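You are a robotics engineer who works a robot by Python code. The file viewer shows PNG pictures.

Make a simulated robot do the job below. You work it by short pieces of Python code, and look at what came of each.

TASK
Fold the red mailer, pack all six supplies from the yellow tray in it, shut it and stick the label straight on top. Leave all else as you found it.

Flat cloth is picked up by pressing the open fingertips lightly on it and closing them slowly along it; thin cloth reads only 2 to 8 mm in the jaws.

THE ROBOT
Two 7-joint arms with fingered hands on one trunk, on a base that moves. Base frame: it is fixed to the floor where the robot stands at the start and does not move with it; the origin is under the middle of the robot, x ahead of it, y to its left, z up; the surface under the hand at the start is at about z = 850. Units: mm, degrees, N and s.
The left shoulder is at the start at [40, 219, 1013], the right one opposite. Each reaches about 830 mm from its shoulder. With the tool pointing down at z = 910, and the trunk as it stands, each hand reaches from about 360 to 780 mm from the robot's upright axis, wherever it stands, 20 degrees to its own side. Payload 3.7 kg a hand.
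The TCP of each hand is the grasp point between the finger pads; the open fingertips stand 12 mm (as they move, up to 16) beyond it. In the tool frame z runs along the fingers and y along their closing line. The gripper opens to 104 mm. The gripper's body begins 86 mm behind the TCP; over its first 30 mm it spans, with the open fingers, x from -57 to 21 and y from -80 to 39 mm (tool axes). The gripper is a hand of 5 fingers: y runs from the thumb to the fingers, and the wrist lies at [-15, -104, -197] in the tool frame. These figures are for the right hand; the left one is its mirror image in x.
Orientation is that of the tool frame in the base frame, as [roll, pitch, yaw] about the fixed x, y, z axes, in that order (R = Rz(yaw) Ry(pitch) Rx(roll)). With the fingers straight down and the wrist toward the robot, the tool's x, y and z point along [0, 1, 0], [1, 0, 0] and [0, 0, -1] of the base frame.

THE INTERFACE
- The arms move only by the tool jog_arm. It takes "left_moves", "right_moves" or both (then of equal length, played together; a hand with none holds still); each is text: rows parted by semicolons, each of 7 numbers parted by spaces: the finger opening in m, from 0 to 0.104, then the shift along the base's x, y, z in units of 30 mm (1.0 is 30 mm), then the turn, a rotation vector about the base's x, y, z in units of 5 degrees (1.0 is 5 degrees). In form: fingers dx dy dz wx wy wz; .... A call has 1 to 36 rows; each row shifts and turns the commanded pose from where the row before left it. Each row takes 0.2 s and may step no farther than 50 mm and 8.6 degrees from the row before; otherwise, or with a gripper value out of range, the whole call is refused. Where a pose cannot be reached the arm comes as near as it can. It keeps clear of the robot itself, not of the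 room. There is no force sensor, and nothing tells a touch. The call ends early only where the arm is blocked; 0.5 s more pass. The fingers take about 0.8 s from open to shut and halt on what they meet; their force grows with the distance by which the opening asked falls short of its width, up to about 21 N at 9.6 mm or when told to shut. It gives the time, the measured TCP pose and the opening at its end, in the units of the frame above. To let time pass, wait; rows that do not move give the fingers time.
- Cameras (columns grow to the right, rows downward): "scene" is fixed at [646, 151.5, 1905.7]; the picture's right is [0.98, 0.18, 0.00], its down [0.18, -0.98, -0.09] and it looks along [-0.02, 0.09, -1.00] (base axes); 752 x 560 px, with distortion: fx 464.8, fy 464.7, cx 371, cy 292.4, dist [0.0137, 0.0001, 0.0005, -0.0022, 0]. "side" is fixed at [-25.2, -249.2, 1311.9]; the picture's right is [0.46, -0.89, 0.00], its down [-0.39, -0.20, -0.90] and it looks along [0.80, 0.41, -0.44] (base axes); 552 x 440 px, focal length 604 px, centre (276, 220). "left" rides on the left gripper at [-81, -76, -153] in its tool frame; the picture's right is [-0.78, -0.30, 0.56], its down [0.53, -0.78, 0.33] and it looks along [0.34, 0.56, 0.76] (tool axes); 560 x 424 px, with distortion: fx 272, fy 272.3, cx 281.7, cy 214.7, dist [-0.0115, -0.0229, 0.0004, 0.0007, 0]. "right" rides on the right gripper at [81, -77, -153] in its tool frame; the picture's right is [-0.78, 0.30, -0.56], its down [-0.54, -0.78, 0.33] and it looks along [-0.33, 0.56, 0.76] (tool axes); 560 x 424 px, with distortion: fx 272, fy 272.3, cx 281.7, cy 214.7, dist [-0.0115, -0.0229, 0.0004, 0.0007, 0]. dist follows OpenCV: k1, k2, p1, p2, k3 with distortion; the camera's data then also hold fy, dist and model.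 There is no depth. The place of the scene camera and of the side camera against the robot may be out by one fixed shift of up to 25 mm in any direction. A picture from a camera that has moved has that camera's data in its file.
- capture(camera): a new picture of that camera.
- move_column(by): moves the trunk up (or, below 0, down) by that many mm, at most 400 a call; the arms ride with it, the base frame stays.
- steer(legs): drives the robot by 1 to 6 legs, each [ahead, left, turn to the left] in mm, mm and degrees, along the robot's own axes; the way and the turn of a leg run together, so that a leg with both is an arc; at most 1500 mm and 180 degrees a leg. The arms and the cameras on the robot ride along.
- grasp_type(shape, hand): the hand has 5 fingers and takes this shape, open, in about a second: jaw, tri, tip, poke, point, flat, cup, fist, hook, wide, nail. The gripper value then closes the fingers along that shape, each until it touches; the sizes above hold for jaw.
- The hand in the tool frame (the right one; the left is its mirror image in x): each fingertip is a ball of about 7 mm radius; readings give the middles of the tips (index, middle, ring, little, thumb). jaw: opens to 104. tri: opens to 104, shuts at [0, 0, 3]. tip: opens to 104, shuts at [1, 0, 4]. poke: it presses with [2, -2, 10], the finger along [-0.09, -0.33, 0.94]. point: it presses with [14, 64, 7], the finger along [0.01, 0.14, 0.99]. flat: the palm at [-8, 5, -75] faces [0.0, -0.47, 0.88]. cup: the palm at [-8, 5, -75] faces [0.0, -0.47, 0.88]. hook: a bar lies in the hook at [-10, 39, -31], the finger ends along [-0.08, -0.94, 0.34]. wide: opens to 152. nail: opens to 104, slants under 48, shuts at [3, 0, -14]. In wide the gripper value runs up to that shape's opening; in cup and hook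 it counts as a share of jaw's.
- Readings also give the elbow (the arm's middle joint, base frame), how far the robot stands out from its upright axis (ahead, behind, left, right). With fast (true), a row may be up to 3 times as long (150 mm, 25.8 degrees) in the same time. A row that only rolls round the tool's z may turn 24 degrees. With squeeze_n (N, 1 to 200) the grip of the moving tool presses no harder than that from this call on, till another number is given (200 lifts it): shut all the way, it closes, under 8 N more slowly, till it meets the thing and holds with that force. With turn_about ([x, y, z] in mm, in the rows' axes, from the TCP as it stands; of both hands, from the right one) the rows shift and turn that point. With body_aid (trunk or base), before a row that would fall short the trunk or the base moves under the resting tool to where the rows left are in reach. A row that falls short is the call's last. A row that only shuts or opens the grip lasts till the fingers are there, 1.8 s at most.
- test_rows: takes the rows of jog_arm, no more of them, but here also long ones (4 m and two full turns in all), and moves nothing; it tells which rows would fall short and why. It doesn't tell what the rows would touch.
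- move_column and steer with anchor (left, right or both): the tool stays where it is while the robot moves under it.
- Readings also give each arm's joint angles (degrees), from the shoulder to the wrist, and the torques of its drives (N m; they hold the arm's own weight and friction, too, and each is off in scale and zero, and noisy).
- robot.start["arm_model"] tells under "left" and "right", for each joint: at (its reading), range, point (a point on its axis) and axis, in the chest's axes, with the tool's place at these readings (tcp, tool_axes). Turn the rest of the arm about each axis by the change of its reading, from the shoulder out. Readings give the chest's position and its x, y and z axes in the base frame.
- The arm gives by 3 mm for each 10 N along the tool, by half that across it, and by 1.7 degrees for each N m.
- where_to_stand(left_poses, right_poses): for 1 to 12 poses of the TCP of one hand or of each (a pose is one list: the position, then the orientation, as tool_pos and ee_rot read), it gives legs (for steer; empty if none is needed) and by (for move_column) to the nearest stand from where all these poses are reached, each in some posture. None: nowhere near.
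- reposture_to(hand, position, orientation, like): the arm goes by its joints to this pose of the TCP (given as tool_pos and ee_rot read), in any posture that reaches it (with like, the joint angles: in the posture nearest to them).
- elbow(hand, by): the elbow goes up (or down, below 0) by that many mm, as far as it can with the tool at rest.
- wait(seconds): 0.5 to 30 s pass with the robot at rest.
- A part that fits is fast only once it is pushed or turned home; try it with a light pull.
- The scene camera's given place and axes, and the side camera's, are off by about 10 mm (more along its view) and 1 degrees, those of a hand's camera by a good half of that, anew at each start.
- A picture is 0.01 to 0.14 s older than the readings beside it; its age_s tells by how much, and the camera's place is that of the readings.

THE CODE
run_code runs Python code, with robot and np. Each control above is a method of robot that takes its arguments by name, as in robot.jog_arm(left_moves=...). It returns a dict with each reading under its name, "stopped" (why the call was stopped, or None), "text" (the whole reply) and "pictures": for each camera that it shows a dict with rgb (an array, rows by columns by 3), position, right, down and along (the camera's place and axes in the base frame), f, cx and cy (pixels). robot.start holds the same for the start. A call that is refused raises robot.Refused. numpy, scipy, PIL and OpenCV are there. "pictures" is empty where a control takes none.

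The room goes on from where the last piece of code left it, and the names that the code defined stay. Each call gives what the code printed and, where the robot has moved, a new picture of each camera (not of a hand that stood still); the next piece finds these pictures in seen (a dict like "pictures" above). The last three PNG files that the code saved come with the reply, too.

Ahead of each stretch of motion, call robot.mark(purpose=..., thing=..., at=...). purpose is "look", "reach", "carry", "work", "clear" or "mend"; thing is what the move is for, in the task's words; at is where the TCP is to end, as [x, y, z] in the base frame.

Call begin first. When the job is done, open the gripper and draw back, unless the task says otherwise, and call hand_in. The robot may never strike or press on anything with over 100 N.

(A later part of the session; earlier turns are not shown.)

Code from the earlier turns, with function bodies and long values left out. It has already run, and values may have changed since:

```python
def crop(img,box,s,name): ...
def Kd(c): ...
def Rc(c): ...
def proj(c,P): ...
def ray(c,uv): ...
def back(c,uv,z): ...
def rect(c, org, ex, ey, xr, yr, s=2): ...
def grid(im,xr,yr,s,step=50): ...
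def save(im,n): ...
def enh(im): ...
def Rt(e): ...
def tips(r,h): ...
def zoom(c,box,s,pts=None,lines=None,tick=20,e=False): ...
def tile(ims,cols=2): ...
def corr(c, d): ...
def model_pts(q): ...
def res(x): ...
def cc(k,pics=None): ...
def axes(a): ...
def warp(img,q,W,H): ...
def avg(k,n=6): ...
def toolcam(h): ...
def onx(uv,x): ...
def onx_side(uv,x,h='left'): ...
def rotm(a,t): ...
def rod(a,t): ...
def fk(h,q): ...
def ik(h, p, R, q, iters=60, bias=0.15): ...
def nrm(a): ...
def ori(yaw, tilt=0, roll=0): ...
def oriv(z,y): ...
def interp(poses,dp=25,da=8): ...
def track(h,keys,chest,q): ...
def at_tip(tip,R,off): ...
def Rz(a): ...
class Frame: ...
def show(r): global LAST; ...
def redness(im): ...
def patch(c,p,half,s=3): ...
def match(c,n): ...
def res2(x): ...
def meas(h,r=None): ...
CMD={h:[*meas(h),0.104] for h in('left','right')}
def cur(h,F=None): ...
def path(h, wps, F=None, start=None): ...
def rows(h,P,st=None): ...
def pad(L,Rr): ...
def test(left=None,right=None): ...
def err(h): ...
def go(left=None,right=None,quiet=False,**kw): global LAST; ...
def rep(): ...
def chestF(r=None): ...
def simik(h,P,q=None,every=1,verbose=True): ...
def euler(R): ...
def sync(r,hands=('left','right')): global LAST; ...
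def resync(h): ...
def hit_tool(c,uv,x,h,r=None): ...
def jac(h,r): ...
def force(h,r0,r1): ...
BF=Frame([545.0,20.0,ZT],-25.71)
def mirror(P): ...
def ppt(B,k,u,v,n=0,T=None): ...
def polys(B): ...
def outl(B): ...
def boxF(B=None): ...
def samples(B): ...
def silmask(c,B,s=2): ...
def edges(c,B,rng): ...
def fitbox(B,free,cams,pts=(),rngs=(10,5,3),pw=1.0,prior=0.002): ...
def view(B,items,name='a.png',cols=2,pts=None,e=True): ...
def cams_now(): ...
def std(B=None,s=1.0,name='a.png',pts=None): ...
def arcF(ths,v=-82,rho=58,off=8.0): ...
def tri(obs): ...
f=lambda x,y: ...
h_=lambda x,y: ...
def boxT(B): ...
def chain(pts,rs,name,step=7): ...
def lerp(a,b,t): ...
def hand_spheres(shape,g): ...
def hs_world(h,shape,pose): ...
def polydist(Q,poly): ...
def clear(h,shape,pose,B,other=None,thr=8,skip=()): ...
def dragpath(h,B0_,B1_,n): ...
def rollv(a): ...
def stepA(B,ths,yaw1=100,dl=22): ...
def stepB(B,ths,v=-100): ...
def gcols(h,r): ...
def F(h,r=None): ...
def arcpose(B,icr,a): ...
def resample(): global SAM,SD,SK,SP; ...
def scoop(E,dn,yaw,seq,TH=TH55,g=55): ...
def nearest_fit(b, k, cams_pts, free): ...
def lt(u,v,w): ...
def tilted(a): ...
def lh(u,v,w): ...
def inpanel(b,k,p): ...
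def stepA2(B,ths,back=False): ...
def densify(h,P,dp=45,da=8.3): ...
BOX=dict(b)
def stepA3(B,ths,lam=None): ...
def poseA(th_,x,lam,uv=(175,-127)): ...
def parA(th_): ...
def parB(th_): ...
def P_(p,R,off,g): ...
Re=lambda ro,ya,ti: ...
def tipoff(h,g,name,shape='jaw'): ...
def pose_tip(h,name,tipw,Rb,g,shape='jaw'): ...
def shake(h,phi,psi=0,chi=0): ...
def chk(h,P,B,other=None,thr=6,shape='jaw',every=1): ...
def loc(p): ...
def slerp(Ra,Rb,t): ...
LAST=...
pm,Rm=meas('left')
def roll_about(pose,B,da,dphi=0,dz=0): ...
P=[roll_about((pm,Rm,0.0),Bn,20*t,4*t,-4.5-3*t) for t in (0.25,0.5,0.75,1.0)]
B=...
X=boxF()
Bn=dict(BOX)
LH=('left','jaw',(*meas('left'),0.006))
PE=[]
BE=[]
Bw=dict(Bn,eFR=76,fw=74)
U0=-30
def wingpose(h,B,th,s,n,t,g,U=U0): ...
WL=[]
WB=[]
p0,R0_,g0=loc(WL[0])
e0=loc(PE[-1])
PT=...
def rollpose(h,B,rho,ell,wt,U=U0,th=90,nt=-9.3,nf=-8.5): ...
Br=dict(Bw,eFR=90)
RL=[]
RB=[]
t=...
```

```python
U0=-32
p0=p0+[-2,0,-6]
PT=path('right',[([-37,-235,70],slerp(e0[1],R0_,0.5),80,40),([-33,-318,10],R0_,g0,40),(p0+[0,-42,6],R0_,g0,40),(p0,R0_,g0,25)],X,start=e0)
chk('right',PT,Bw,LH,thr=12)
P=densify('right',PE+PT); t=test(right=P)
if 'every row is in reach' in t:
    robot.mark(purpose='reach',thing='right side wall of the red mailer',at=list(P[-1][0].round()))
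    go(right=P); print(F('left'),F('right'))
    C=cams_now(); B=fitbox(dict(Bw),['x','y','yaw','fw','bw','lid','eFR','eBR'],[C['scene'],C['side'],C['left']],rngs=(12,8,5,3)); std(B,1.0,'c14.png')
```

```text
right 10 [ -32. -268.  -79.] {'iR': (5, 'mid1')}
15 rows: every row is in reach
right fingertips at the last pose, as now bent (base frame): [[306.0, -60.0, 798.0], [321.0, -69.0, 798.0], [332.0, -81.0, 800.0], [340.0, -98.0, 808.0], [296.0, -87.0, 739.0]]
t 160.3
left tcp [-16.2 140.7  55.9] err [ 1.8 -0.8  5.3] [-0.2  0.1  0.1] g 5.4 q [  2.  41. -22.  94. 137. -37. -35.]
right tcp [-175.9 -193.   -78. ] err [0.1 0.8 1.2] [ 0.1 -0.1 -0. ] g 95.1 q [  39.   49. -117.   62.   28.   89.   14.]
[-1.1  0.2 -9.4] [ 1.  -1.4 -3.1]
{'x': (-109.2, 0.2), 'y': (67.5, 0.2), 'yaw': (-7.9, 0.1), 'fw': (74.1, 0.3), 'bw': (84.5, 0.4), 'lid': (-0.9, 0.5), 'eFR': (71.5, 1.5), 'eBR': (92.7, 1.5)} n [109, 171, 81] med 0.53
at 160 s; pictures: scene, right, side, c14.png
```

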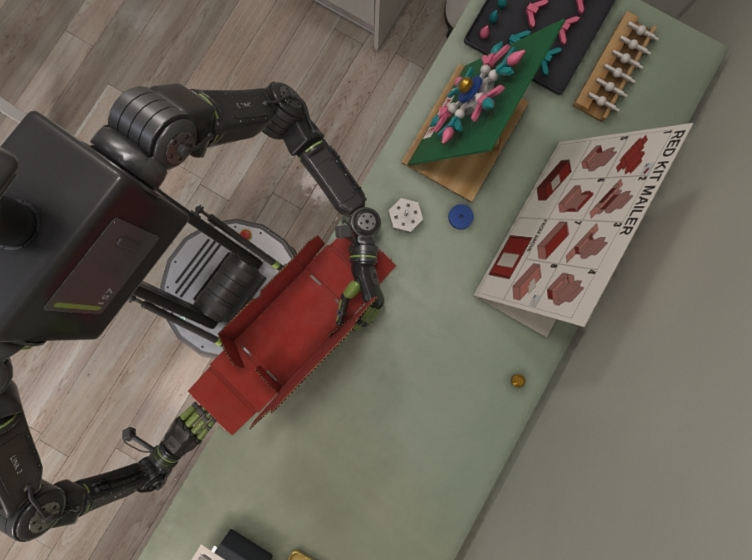

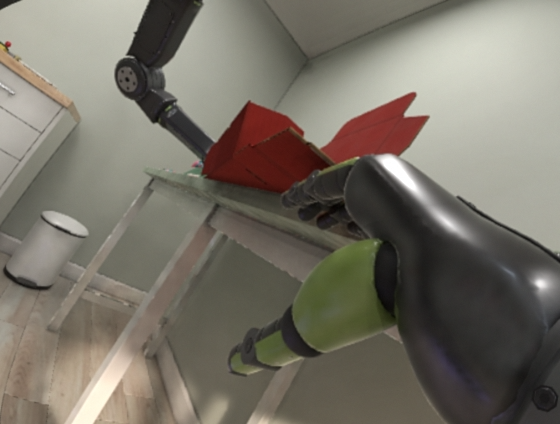

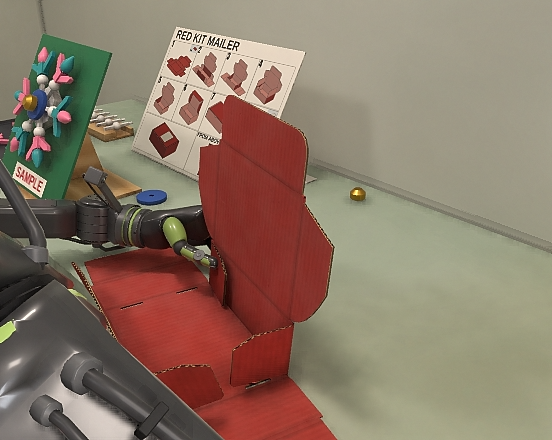

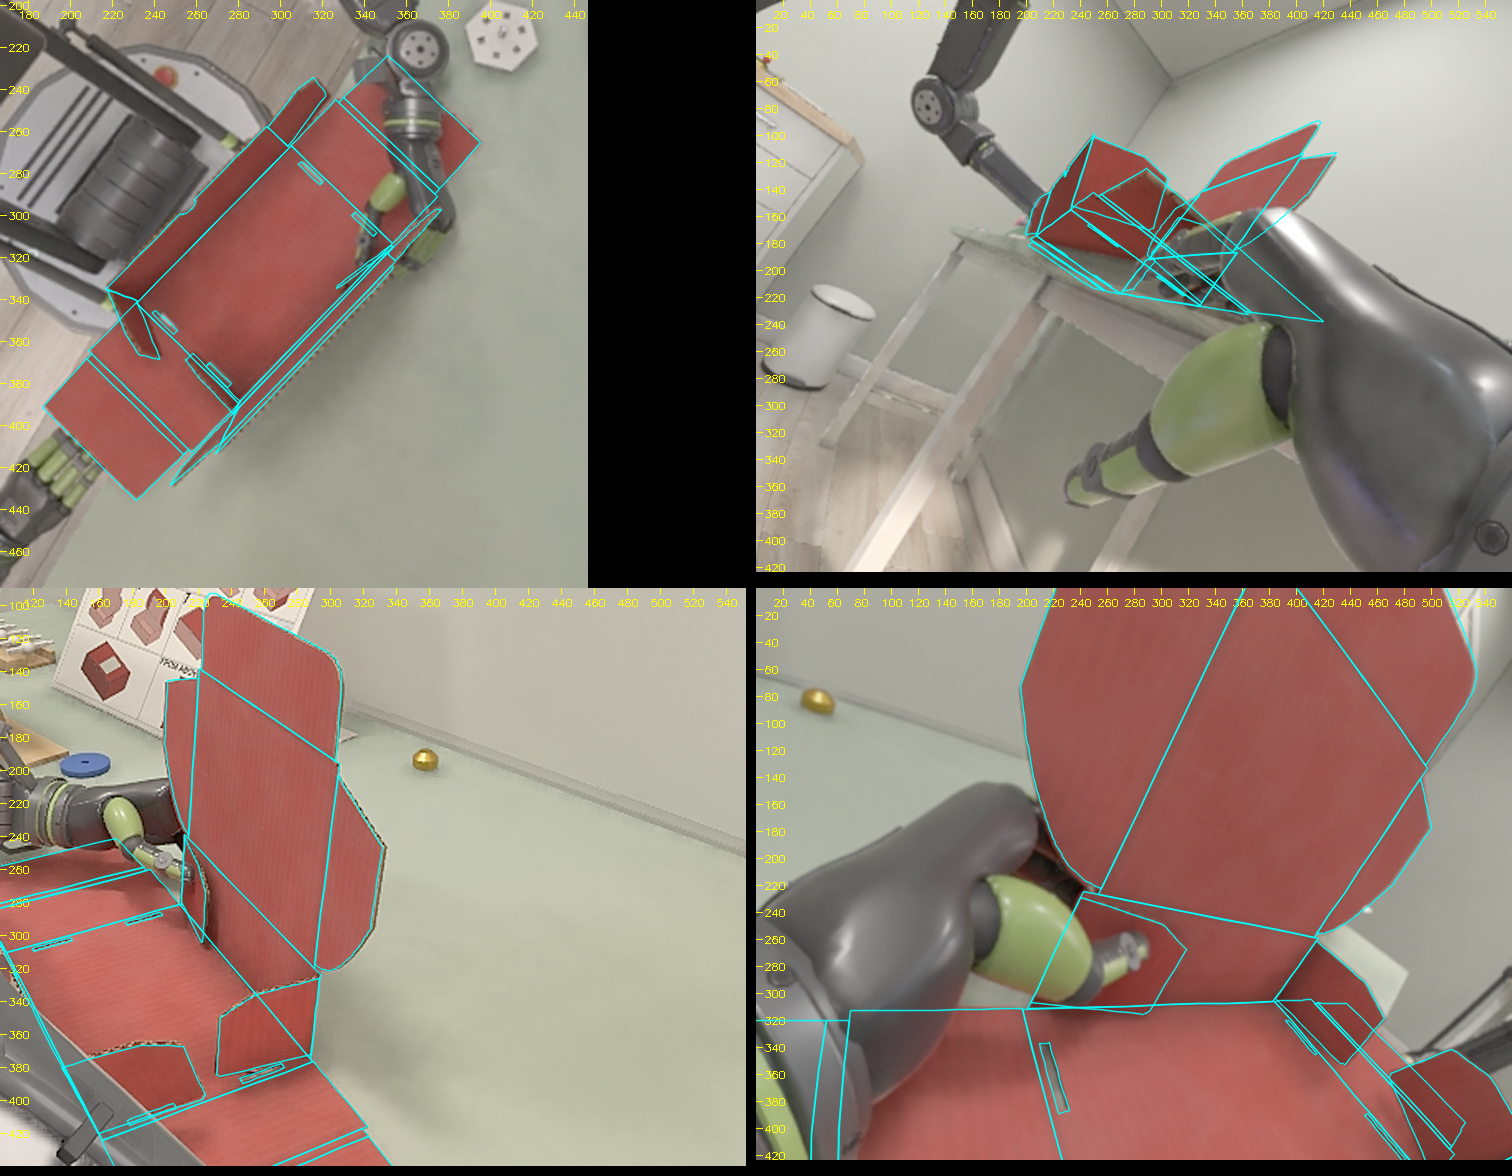

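```python
BOX.update({k:B[k] for k in ('x','y','yaw','fw','bw','lid','eFR','eBR')}); X=boxF(); Bw=dict(BOX)
WL=[];WB=[]
for th,s,n,t,g in [(0,122,-27,64,96),(10,122,-19,64,96),(22,122,-14,63,96),(35,122,-10,62,94),(48,122,-9,61,92),(60,122,-9,60,90),(71,122,-9,60,86),(81,123,-9,61,82),(89,124,-9,63,78)]:
    p,b=wingpose('right',Bw,th,s,n,t,g,U0); WL.append(p); WB.append(b)
P=densify('right',WL); t=test(right=P)
cl_=tuple(CMD['left']); PLf=[cl_]*(len(P)-2)+[roll_about(cl_,Bw,1.5,0,-0.5),roll_about(cl_,Bw,3,0,-1)]
if 'every row is in reach' in t:
    robot.mark(purpose='work',thing='right side wall of the red mailer',at=list(P[-1][0].round()))
    go(left=PLf,right=P); print(F('left'),F('right'))
    C=cams_now(); B=fitbox(dict(Bw,oR=88,eFR=88,fw=72,bw=87),['x','y','yaw','fw','bw','lid','oR','iR'],[C['scene'],C['side'],C['left'],C['right']],rngs=(12,8,5,3)); std(B,1.0,'c15.png')
```

```text
9 rows: every row is in reach
right fingertips at the last pose, as now bent (base frame): [[374.0, 45.0, 983.0], [388.0, 35.0, 983.0], [401.0, 24.0, 985.0], [404.0, 1.0, 992.0], [351.0, -1.0, 885.0]]
t 162.8
left tcp [-20.3 142.   56.6] err [0.2 0.2 7. ] [-0.4 -0.1  0. ] g 6.3 q [  1.  39. -19.  92. 138. -40. -40.]
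right tcp [-162.1  -81.4   86.8] err [-0.1 -0.5  0.7] [ 0.2 -0.  -0. ] g 77.3 q [  58.   63. -114.  110.   30.   53.   15.]
[-0.5 -0.8 -9.7] [ 0.9  1.8 -1.8]
{'x': (-111.8, 0.2), 'y': (67.2, 0.1), 'yaw': (-7.5, 0.1), 'fw': (71.8, 0.6), 'bw': (86.3, 0.3), 'lid': (1.1, 0.5), 'oR': (84.1, 0.7), 'iR': (13.9, 1.4)} n [89, 105, 57, 128] med 0.52
at 163 s; pictures: scene, right, left, side, c15.png
```

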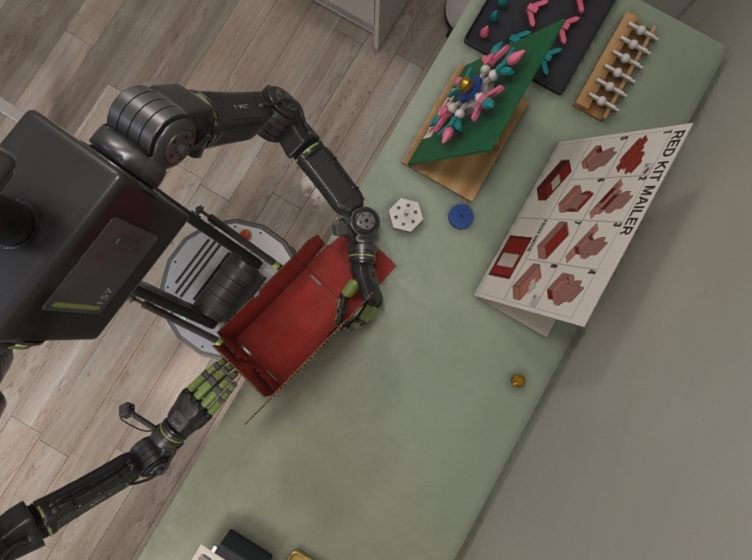

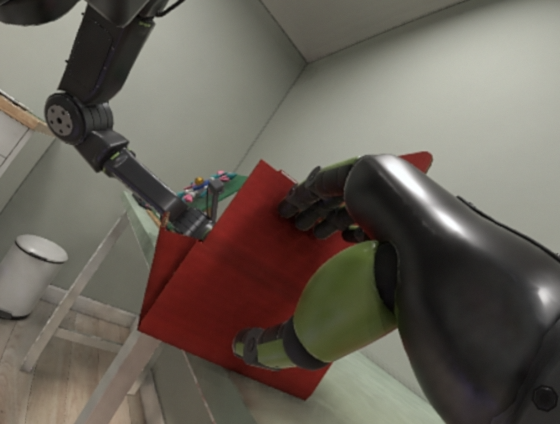

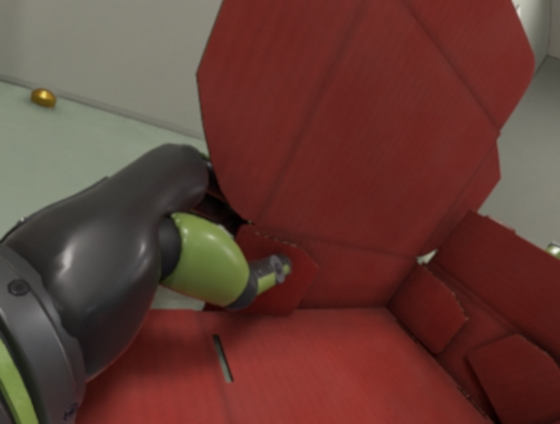

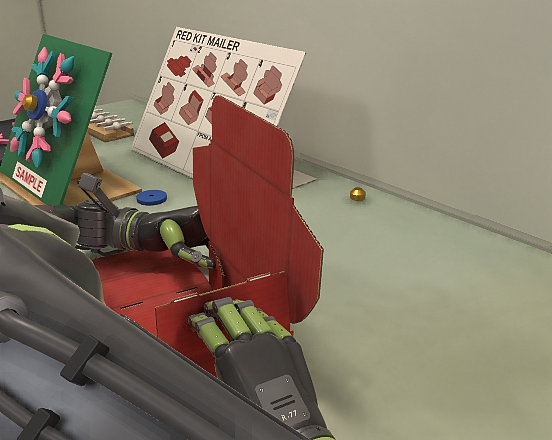

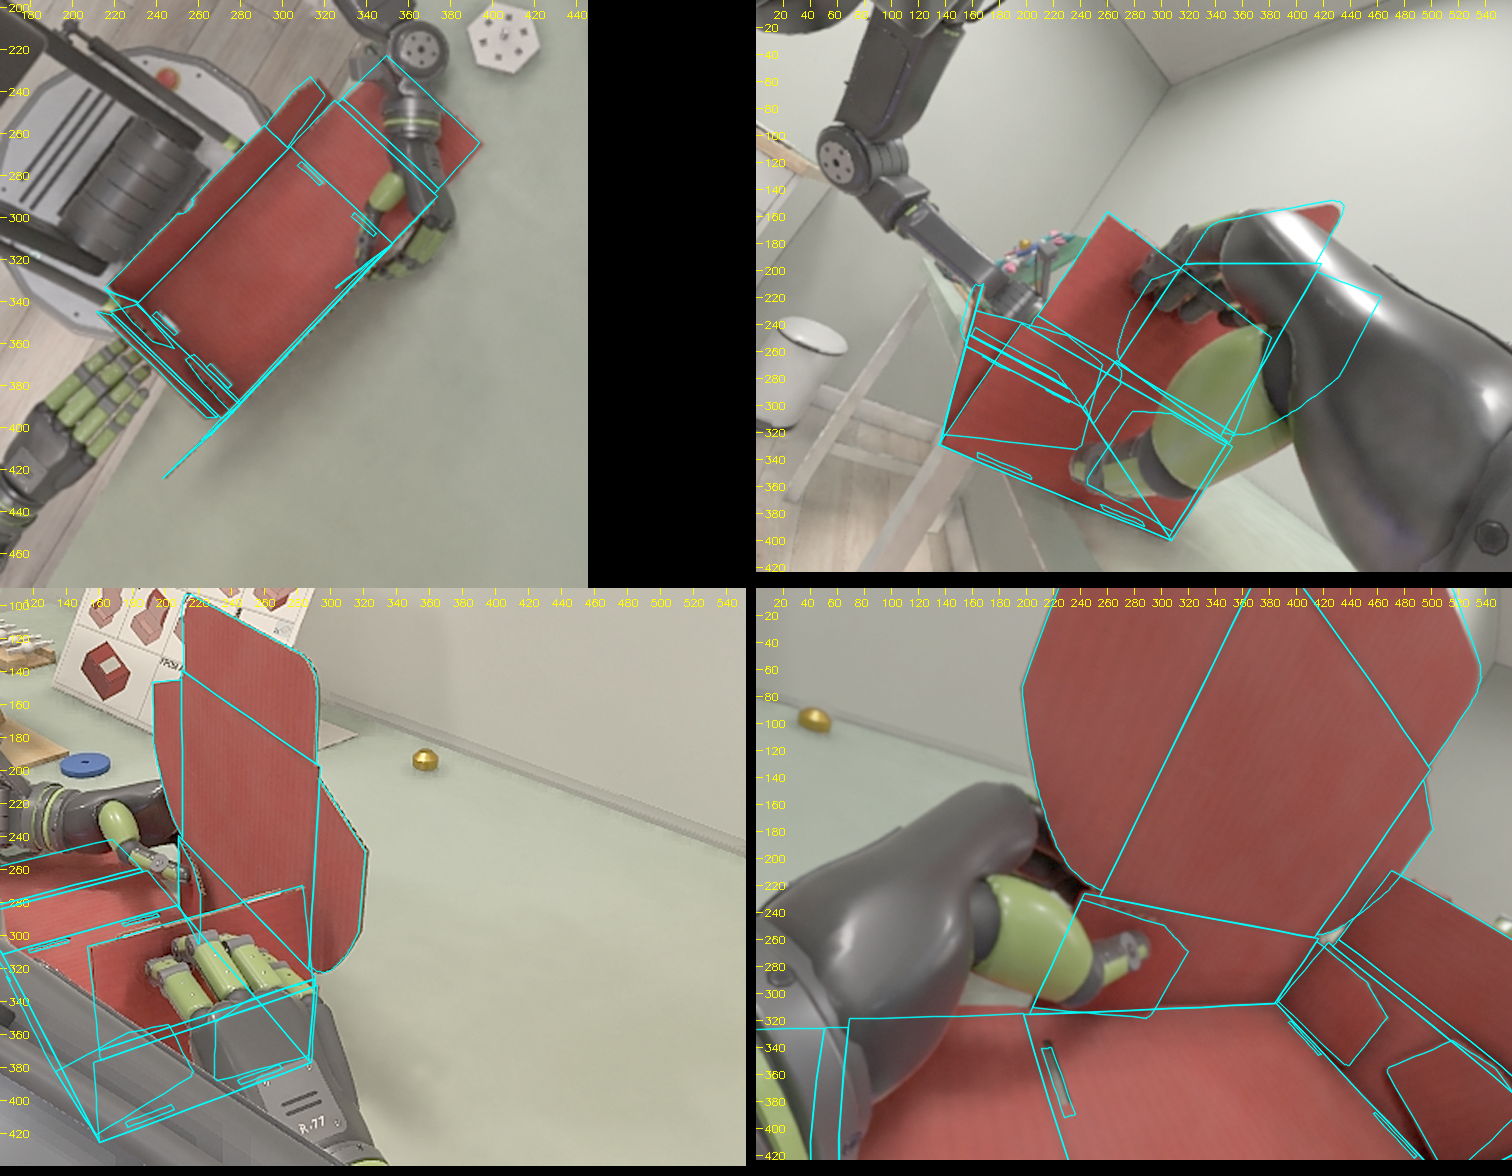

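```python
BOX.update({k:B[k] for k in ('x','y','yaw','fw','bw','lid','oR')}); BOX.update(eFR=88,sR=7,iR=7); X=boxF(); Br=dict(BOX,eFR=90)
U0=float(cur('right',X)[0][0]); print(U0)
RL=[];RB=[]
for rho,ell,wt,nt in [(15,46,44,-32),(32,46,44,-20),(50,46,44,-12),(70,46,44,-9.3),(90,46,44,-9.0),(110,46,42,-9),(128,46,39,-9),(145,46,35,-9),(160,46,31,-9),(172,46,28,-9),(180,46,26,-9)]:
    p,b,t,g=rollpose('right',Br,rho,ell,wt,U=U0,nt=nt); RL.append(p); RB.append(b)
test(right=densify('right',RL))
P=densify('right',RL[:5]); t=test(right=P)
if 'every row is in reach' in t:
    robot.mark(purpose='work',thing='right inner wall of the red mailer',at=list(P[-1][0].round()))
    go(right=P); print(F('left'),F('right'))
    C=cams_now(); B=fitbox(dict(Br,oR=89,sR=45,iR=45),['x','y','yaw','fw','bw','lid','oR','sR','iR'],[C['scene'],C['side'],C['left'],C['right']],rngs=(12,8,5,3)); std(B,1.0,'c16.png')
```

```text
-30.393099047047087
15 rows: every row is in reach
right fingertips at the last pose, as now bent (base frame): [[405.0, 93.0, 875.0], [420.0, 83.0, 875.0], [433.0, 75.0, 879.0], [446.0, 68.0, 893.0], [359.0, 11.0, 880.0]]
7 rows: every row is in reach
right fingertips at the last pose, as now bent (base frame): [[411.0, 101.0, 942.0], [426.0, 91.0, 942.0], [437.0, 81.0, 946.0], [446.0, 67.0, 958.0], [373.0, 32.0, 890.0]]
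t 164.7
left tcp [-20.5 141.9  56.5] err [0.1 0.  6.9] [-0.4 -0.1  0. ] g 7.0 q [  1.  39. -19.  93. 138. -40. -40.]
right tcp [-155.8  -26.8   73.3] err [-0.8  0.5  3.9] [ 0.6 -0.2 -0.2] g 56.5 q [  75.   57. -118.  126.   34.    8.   21.]
[-0.6 -0.8 -9.3] [ 1.8  7.1 -9.6]
{'x': (-108.2, 0.3), 'y': (70.2, 0.2), 'yaw': (-8.0, 0.1), 'fw': (76.8, 0.4), 'bw': (88.3, 0.4), 'lid': (-1.7, 0.6), 'oR': (90.2, 0.5), 'sR': (56.4, 2.0), 'iR': (28.8, 17.9)} n [70, 94, 76, 134] med 0.53
at 165 s; pictures: scene, right, side, c16.png
```

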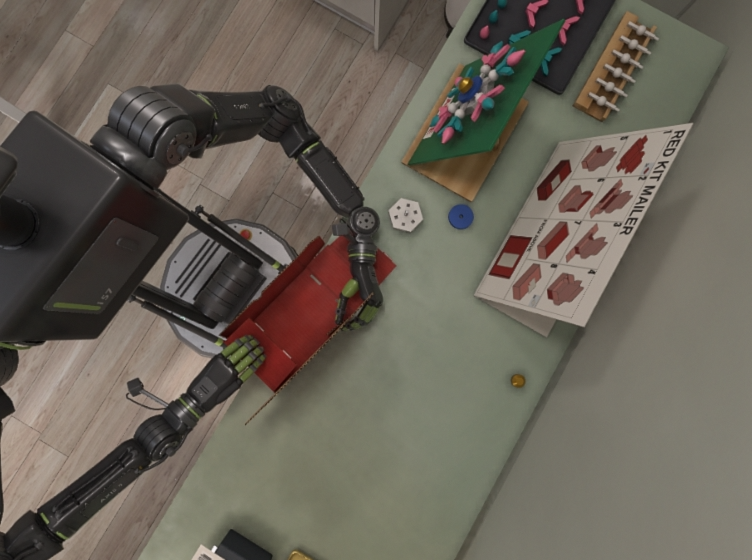

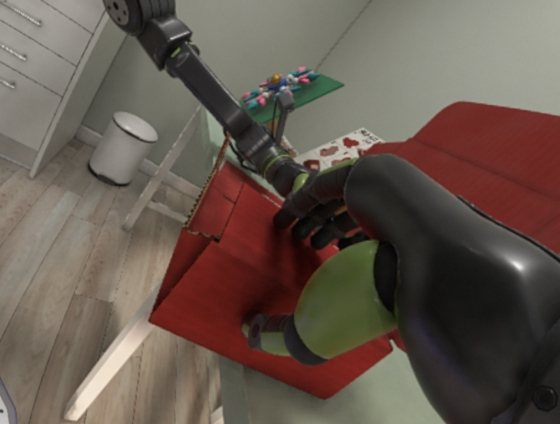

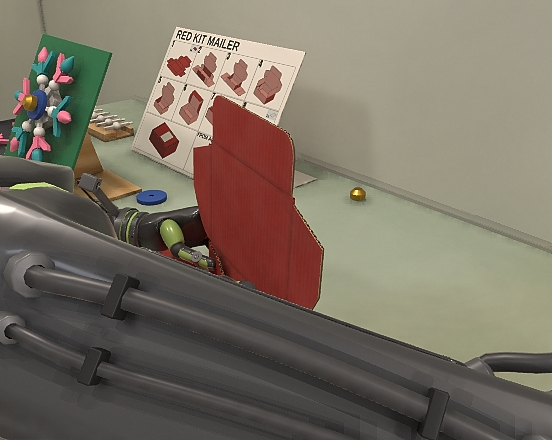

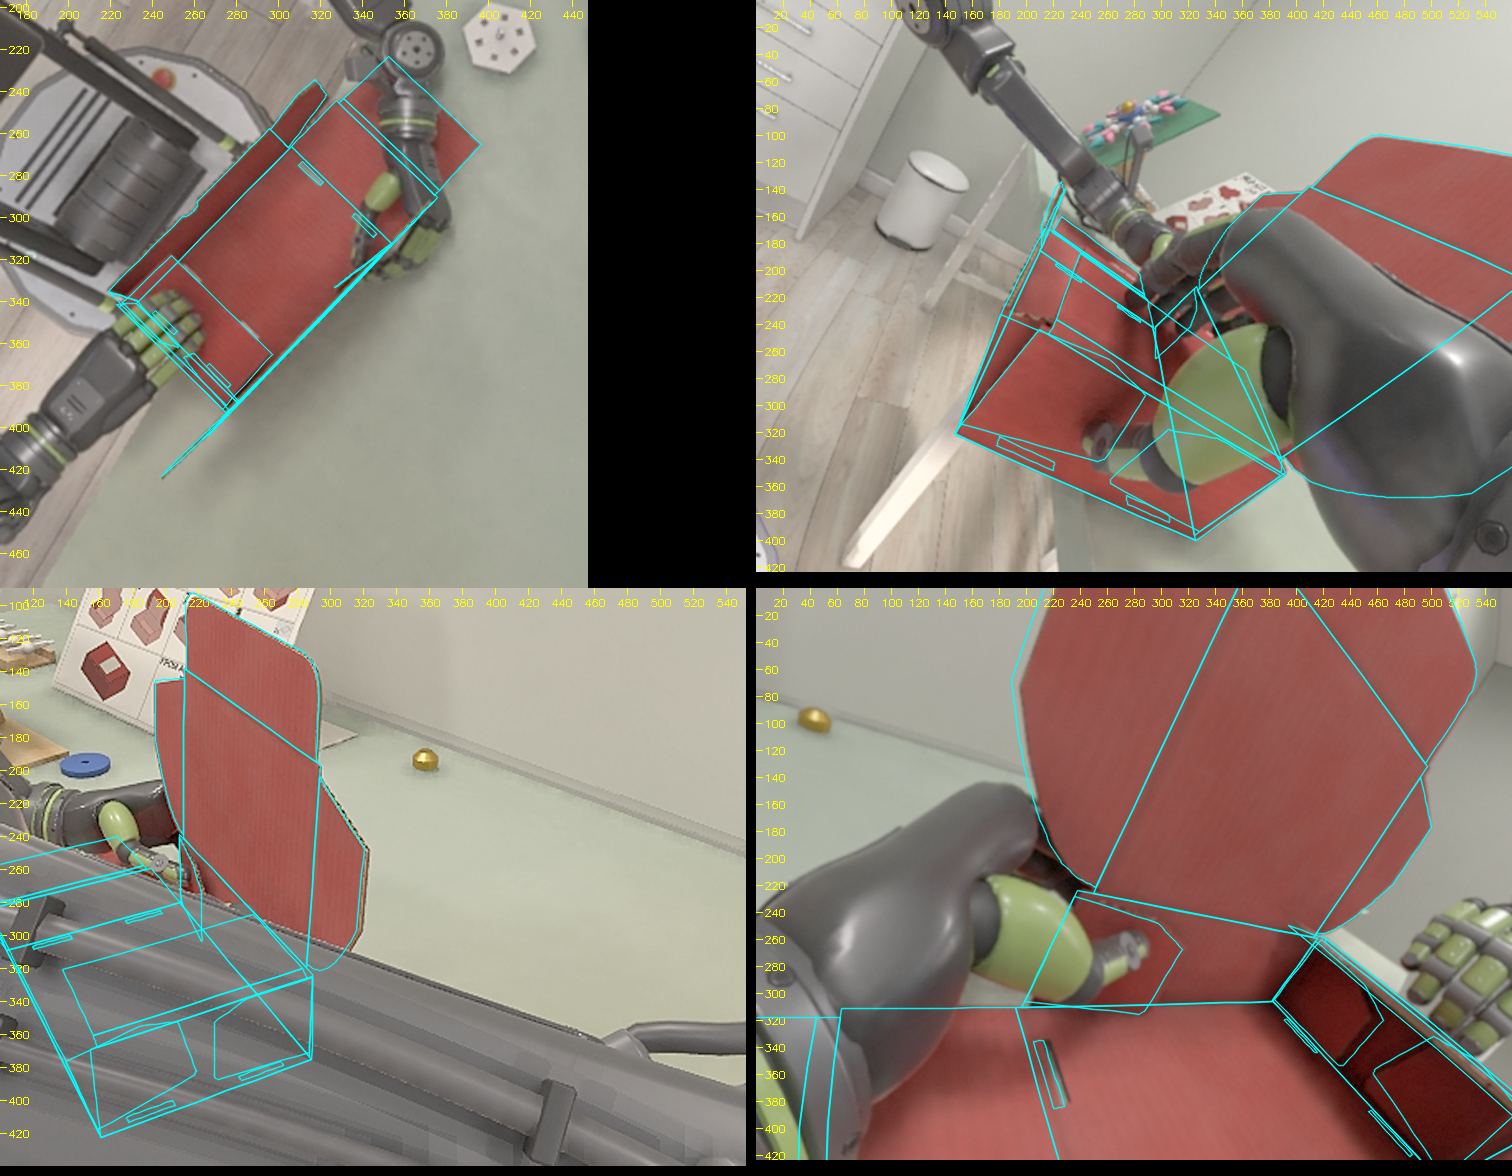

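```python
B=fitbox(B,['x','y','z','yaw','rx','ry','fw','bw','lid','oR','sR','eFR','eBR'],[C['scene'],C['side'],C['left'],C['right']],rngs=(6,4,3))
def bright(c,gam=0.5):
    d=dict(c); d['rgb']=(255*(c['rgb']/255.)**gam).astype(np.uint8); return d
view(None,[(bright(C['left']),(370,220,560,424),4),(bright(C['right']),(130,140,330,340),4)],'c17.png',e=False)
view(B,[(bright(C['left']),(370,220,560,424),4),(bright(C['right']),(130,140,330,340),4)],'c18.png',e=False)
print(np.array(LAST['right_fingertips']),[inpanel(B,'iR',t_) for t_ in tips(LAST,'right')[:4]],inpanel(B,'oR',tips(LAST,'right')[4]))
```

```text
{'x': (-108.0, 0.3), 'y': (70.9, 0.3), 'z': (-0.6, 0.3), 'yaw': (-8.0, 0.1), 'rx': (0.2, 0.1), 'ry': (0.4, 0.2), 'fw': (76.3, 0.4), 'bw': (88.7, 0.4), 'lid': (-1.6, 0.5), 'oR': (89.5, 0.6), 'sR': (48.4, 3.3), 'eFR': (236.3, 36.1), 'eBR': (92.7, 500.0)} n [70, 96, 73, 123] med 0.42
[[  5.8  34.7   3.6]
 [-11.3  35.9   3.3]
 [-26.6  37.4   0.3]
 [-42.2  39.5 -11.4]
 [ -0.4 -35.2   3. ]] [array([ -40.4, -240.6,   -3.4]), array([ -23.3, -241.7,   -4.2]), array([  -8. , -242.1,   -7.7]), array([   7.5, -240. ,  -19.4])] [ -33.5 -169.2  -11.2]
at 165 s; pictures: c17.png, c18.png
```

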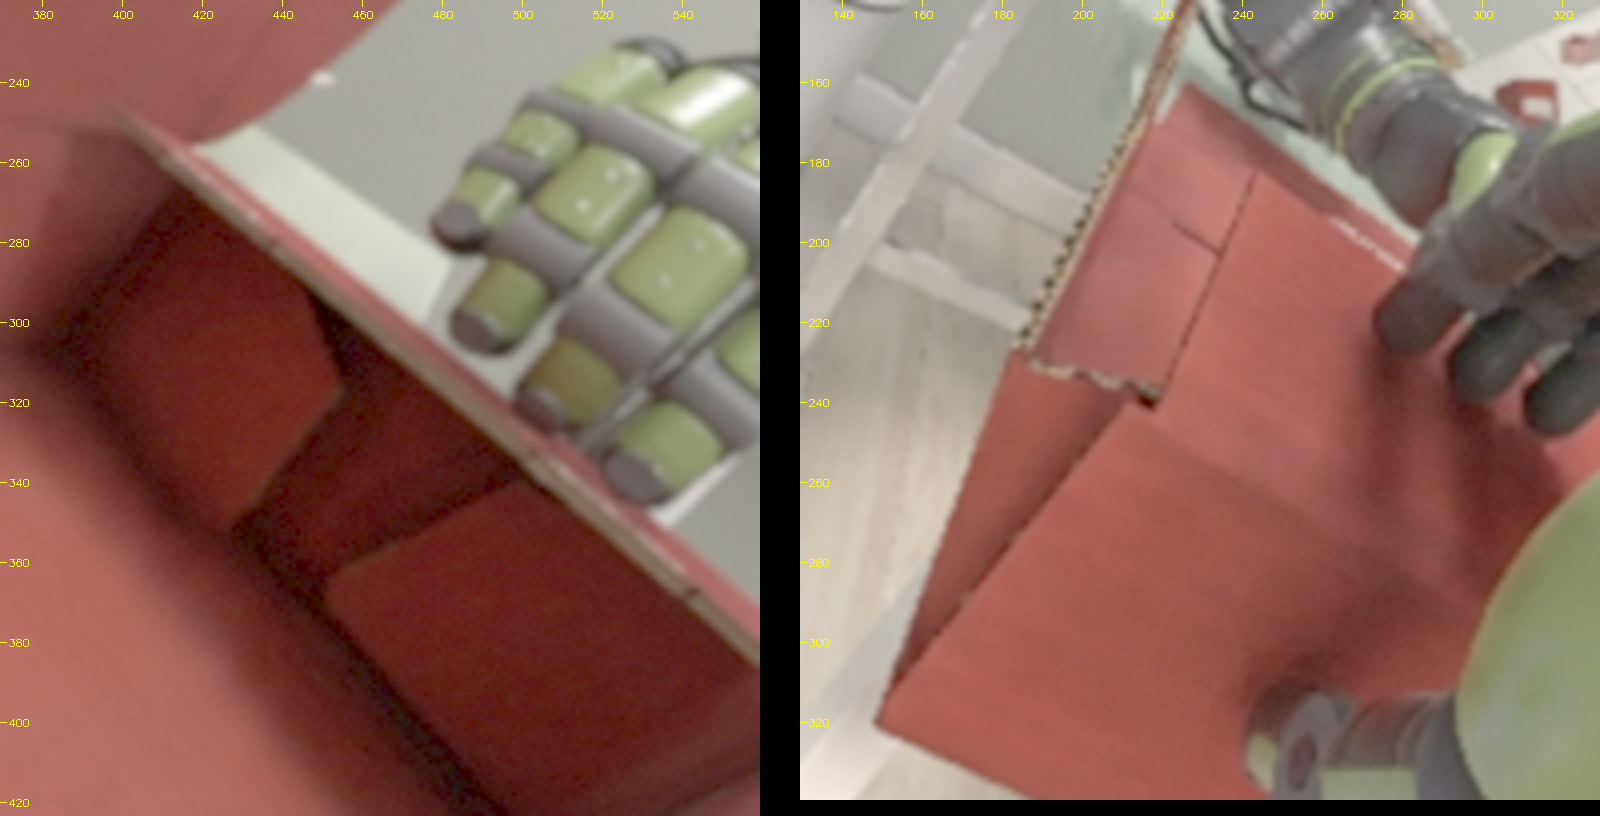

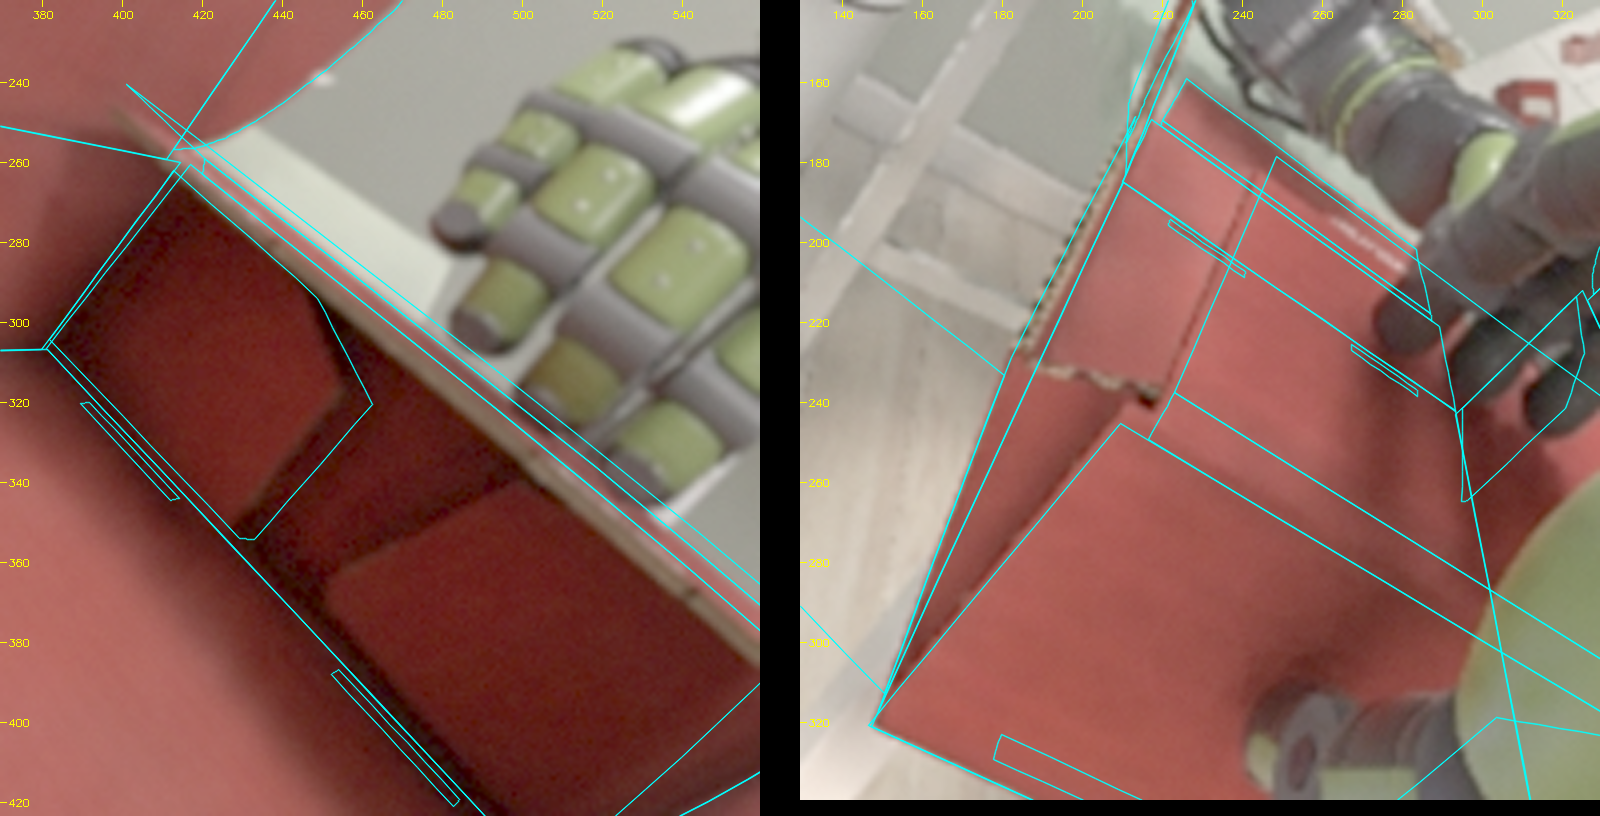

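```python
BOX.update({k:B[k] for k in ('x','y','yaw','fw','bw','lid')}); BOX.update(y=70.0,oR=90,sR=45,iR=42,eFR=93,eBR=95); X=boxF(); Br=dict(BOX)
U0=float(cur('right',X)[0][0]); print(U0)
RL=[];RB=[]
for rho,ell,wt,nt in [(108,45,44,-9),(126,45,40,-9),(143,45,36,-9),(158,45,32,-9),(170,45,29,-9),(180,45,27,-9)]:
    p,b,t,g=rollpose('right',Br,rho,ell,wt,U=U0,nt=nt); RL.append(p); RB.append(b)
P=densify('right',RL[:3]); t=test(right=P)
if 'every row is in reach' in t:
    robot.mark(purpose='work',thing='right inner wall of the red mailer',at=list(P[-1][0].round()))
    go(right=P); print(F('left'),F('right'))
    C=cams_now(); B=fitbox(dict(Br,oR=89,sR=70,iR=70),['x','y','yaw','fw','bw','lid','oR','iR'],[C['scene'],C['side'],C['left'],C['right']],rngs=(8,5,3)); std(B,1.0,'c19.png')
    view(None,[(bright(C['left']),(370,220,560,424),4),(bright(C['right']),(130,140,330,340),4)],'c20.png',e=False)
```

```text
-33.01837060278913
5 rows: every row is in reach
right fingertips at the last pose, as now bent (base frame): [[408.0, 97.0, 895.0], [422.0, 87.0, 896.0], [436.0, 79.0, 899.0], [449.0, 71.0, 911.0], [373.0, 33.0, 887.0]]
STOPPED stopped in row 5 (right hand): the arm was blocked; the commanded pose is now the measured one clock: 166.4
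left_tool_pos: [590.5, 156.4, 907.0]
left_ee_rot: [127.8, 64.3, 9.7]
left_grip_width: 7.0
left_shape: jaw
left_fingertips: [[-5.8, 9.9, 3.9], [10.8, 3.0, 4.6], [27.0, 2.5, -1.7], [42.2, 3.5, -11.7], [-1.3, -9.9, 0.8]]
left_joint angles: [1.0, 39.4, -19.2, 92.8, 138.0, -39.6, -39.2]
left_joint torques: [4.45, 8.1, 3.34, 3.92, -0.02, -0.22, -0.18]
left_elbow: [372.5, 562.5, 972.2]
right_tool_pos: [397.3, 66.6, 926.0]
right_ee_rot: [162.5, 0.7, 146.5]
right_grip_width: 41.8
right_shape: jaw
right_fingertips: [[6.3, 27.5, 4.4], [-11.0, 29.4, 2.7], [-27.5, 24.2, -0.1], [-43.5, 25.5, -11.6], [0.0, -26.7, 3.0]]
right_joint angles: [88.9, 48.9, -121.8, 131.9, 42.8, -13.7, 26.0]
right_joint torques: [6.93, -1.18, 2.54, 1.6, -0.21, 0.51, 0.07]
right_elbow: [181.3, -303.4, 1206.5]
right joints allow a turn about the tool's z of: [40.0, -20.0]
trunk travel left (down, up): [-459.0, 13.0]
robot x, y, heading: [141.4, 213.9, -25.0]
stands out: [486.0, 300.0, 490.0, 521.0]
chest position: [138.6, 215.2, 1220.3]
chest axes: [[0.904, -0.4275, -0.0009], [0.4275, 0.904, 0.0005], [0.0006, -0.0008, 1.0]]
stopped in row 5 (right hand): the arm was blocked; the commanded pose is now the measured one
Traceback (most recent call last):
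  File "code91", line 9, in <module>
    go(right=P); print(F('left'),F('right'))
    ~~^^^^^^^^^
  File "code13", line 62, in go
    raise RuntimeError('stopped')
RuntimeError: stopped
at 166 s; pictures: scene, right, side
```

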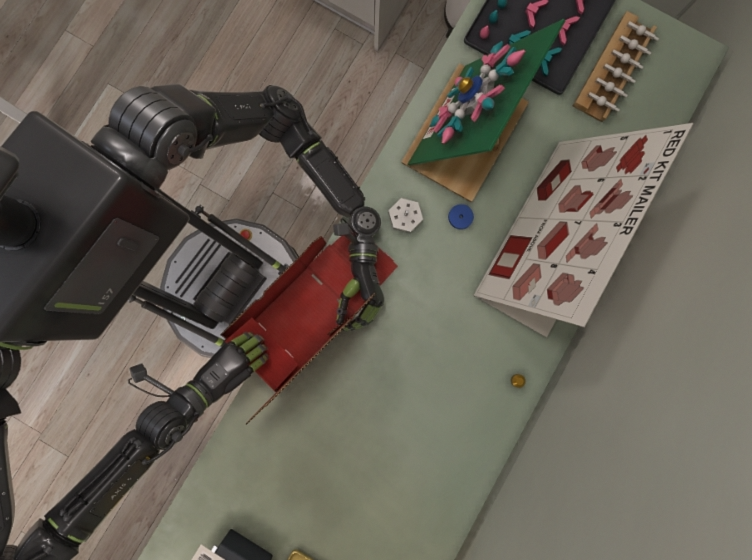

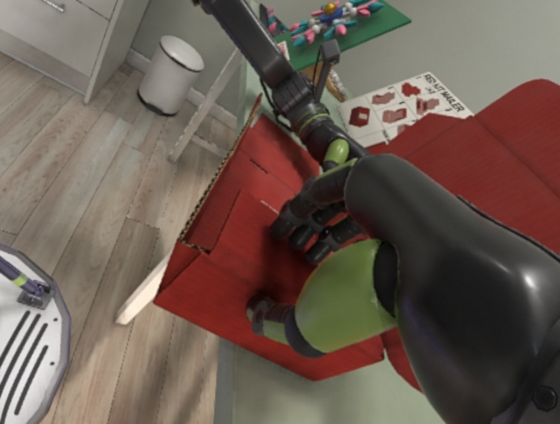

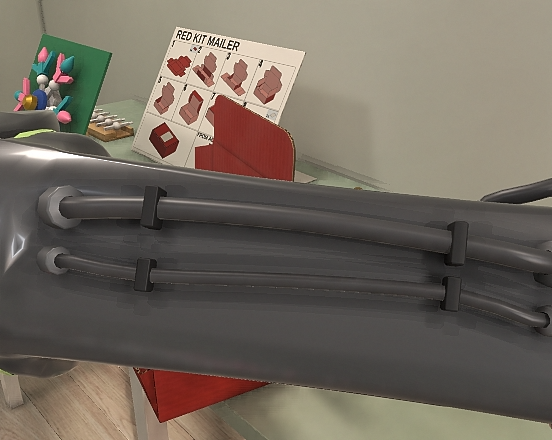

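```python
rep(); print(F('left'),F('right'))
C=cams_now(); B=fitbox(dict(Br,oR=89,sR=45,iR=45),['x','y','z','yaw','rx','ry','fw','bw','lid','oR','sR','iR'],[C['scene'],C['side'],C['left'],C['right']],rngs=(8,5,3)); std(B,1.0,'c19.png')
view(None,[(bright(C['left']),(370,220,560,424),4),(bright(C['right']),(130,140,330,340),4)],'c20.png',e=False)
print([inpanel(B,'iR',t_) for t_ in tips(LAST,'right')[:4]],inpanel(B,'oR',tips(LAST,'right')[4]))
```

```text
t 166.4
left tcp [-18.2 142.6  57. ] err [2.4 0.8 7.4] [-0.4 -0.1  0. ] g 7.0 q [  1.  39. -19.  93. 138. -40. -39.]
right tcp [-153.3  -22.1   76. ] err [0. 0. 0.] [ 0. -0.  0.] g 41.8 q [  89.   49. -122.  132.   43.  -14.   26.]
[-2.9  1.9 -2.7] [  3.7  12.4 -12.3]
{'x': (-107.2, 0.2), 'y': (72.3, 0.2), 'z': (-1.4, 0.3), 'yaw': (-8.5, 0.1), 'rx': (0.4, 0.1), 'ry': (-0.0, 0.2), 'fw': (78.3, 0.3), 'bw': (90.5, 0.7), 'lid': (-5.0, 1.0), 'oR': (90.0, 0.5), 'sR': (29.5, 4.5), 'iR': (77.0, 27.4)} n [75, 103, 71, 120] med 0.31
[array([ -38.3, -237.6,  -15.1]), array([ -21.1, -238.4,  -17.8]), array([  -4.5, -232.6,  -17.5]), array([  11.4, -227.5,  -28. ])] [ -31.2 -184.7   -5.4]
at 167 s; pictures: c19.png, c20.png
```

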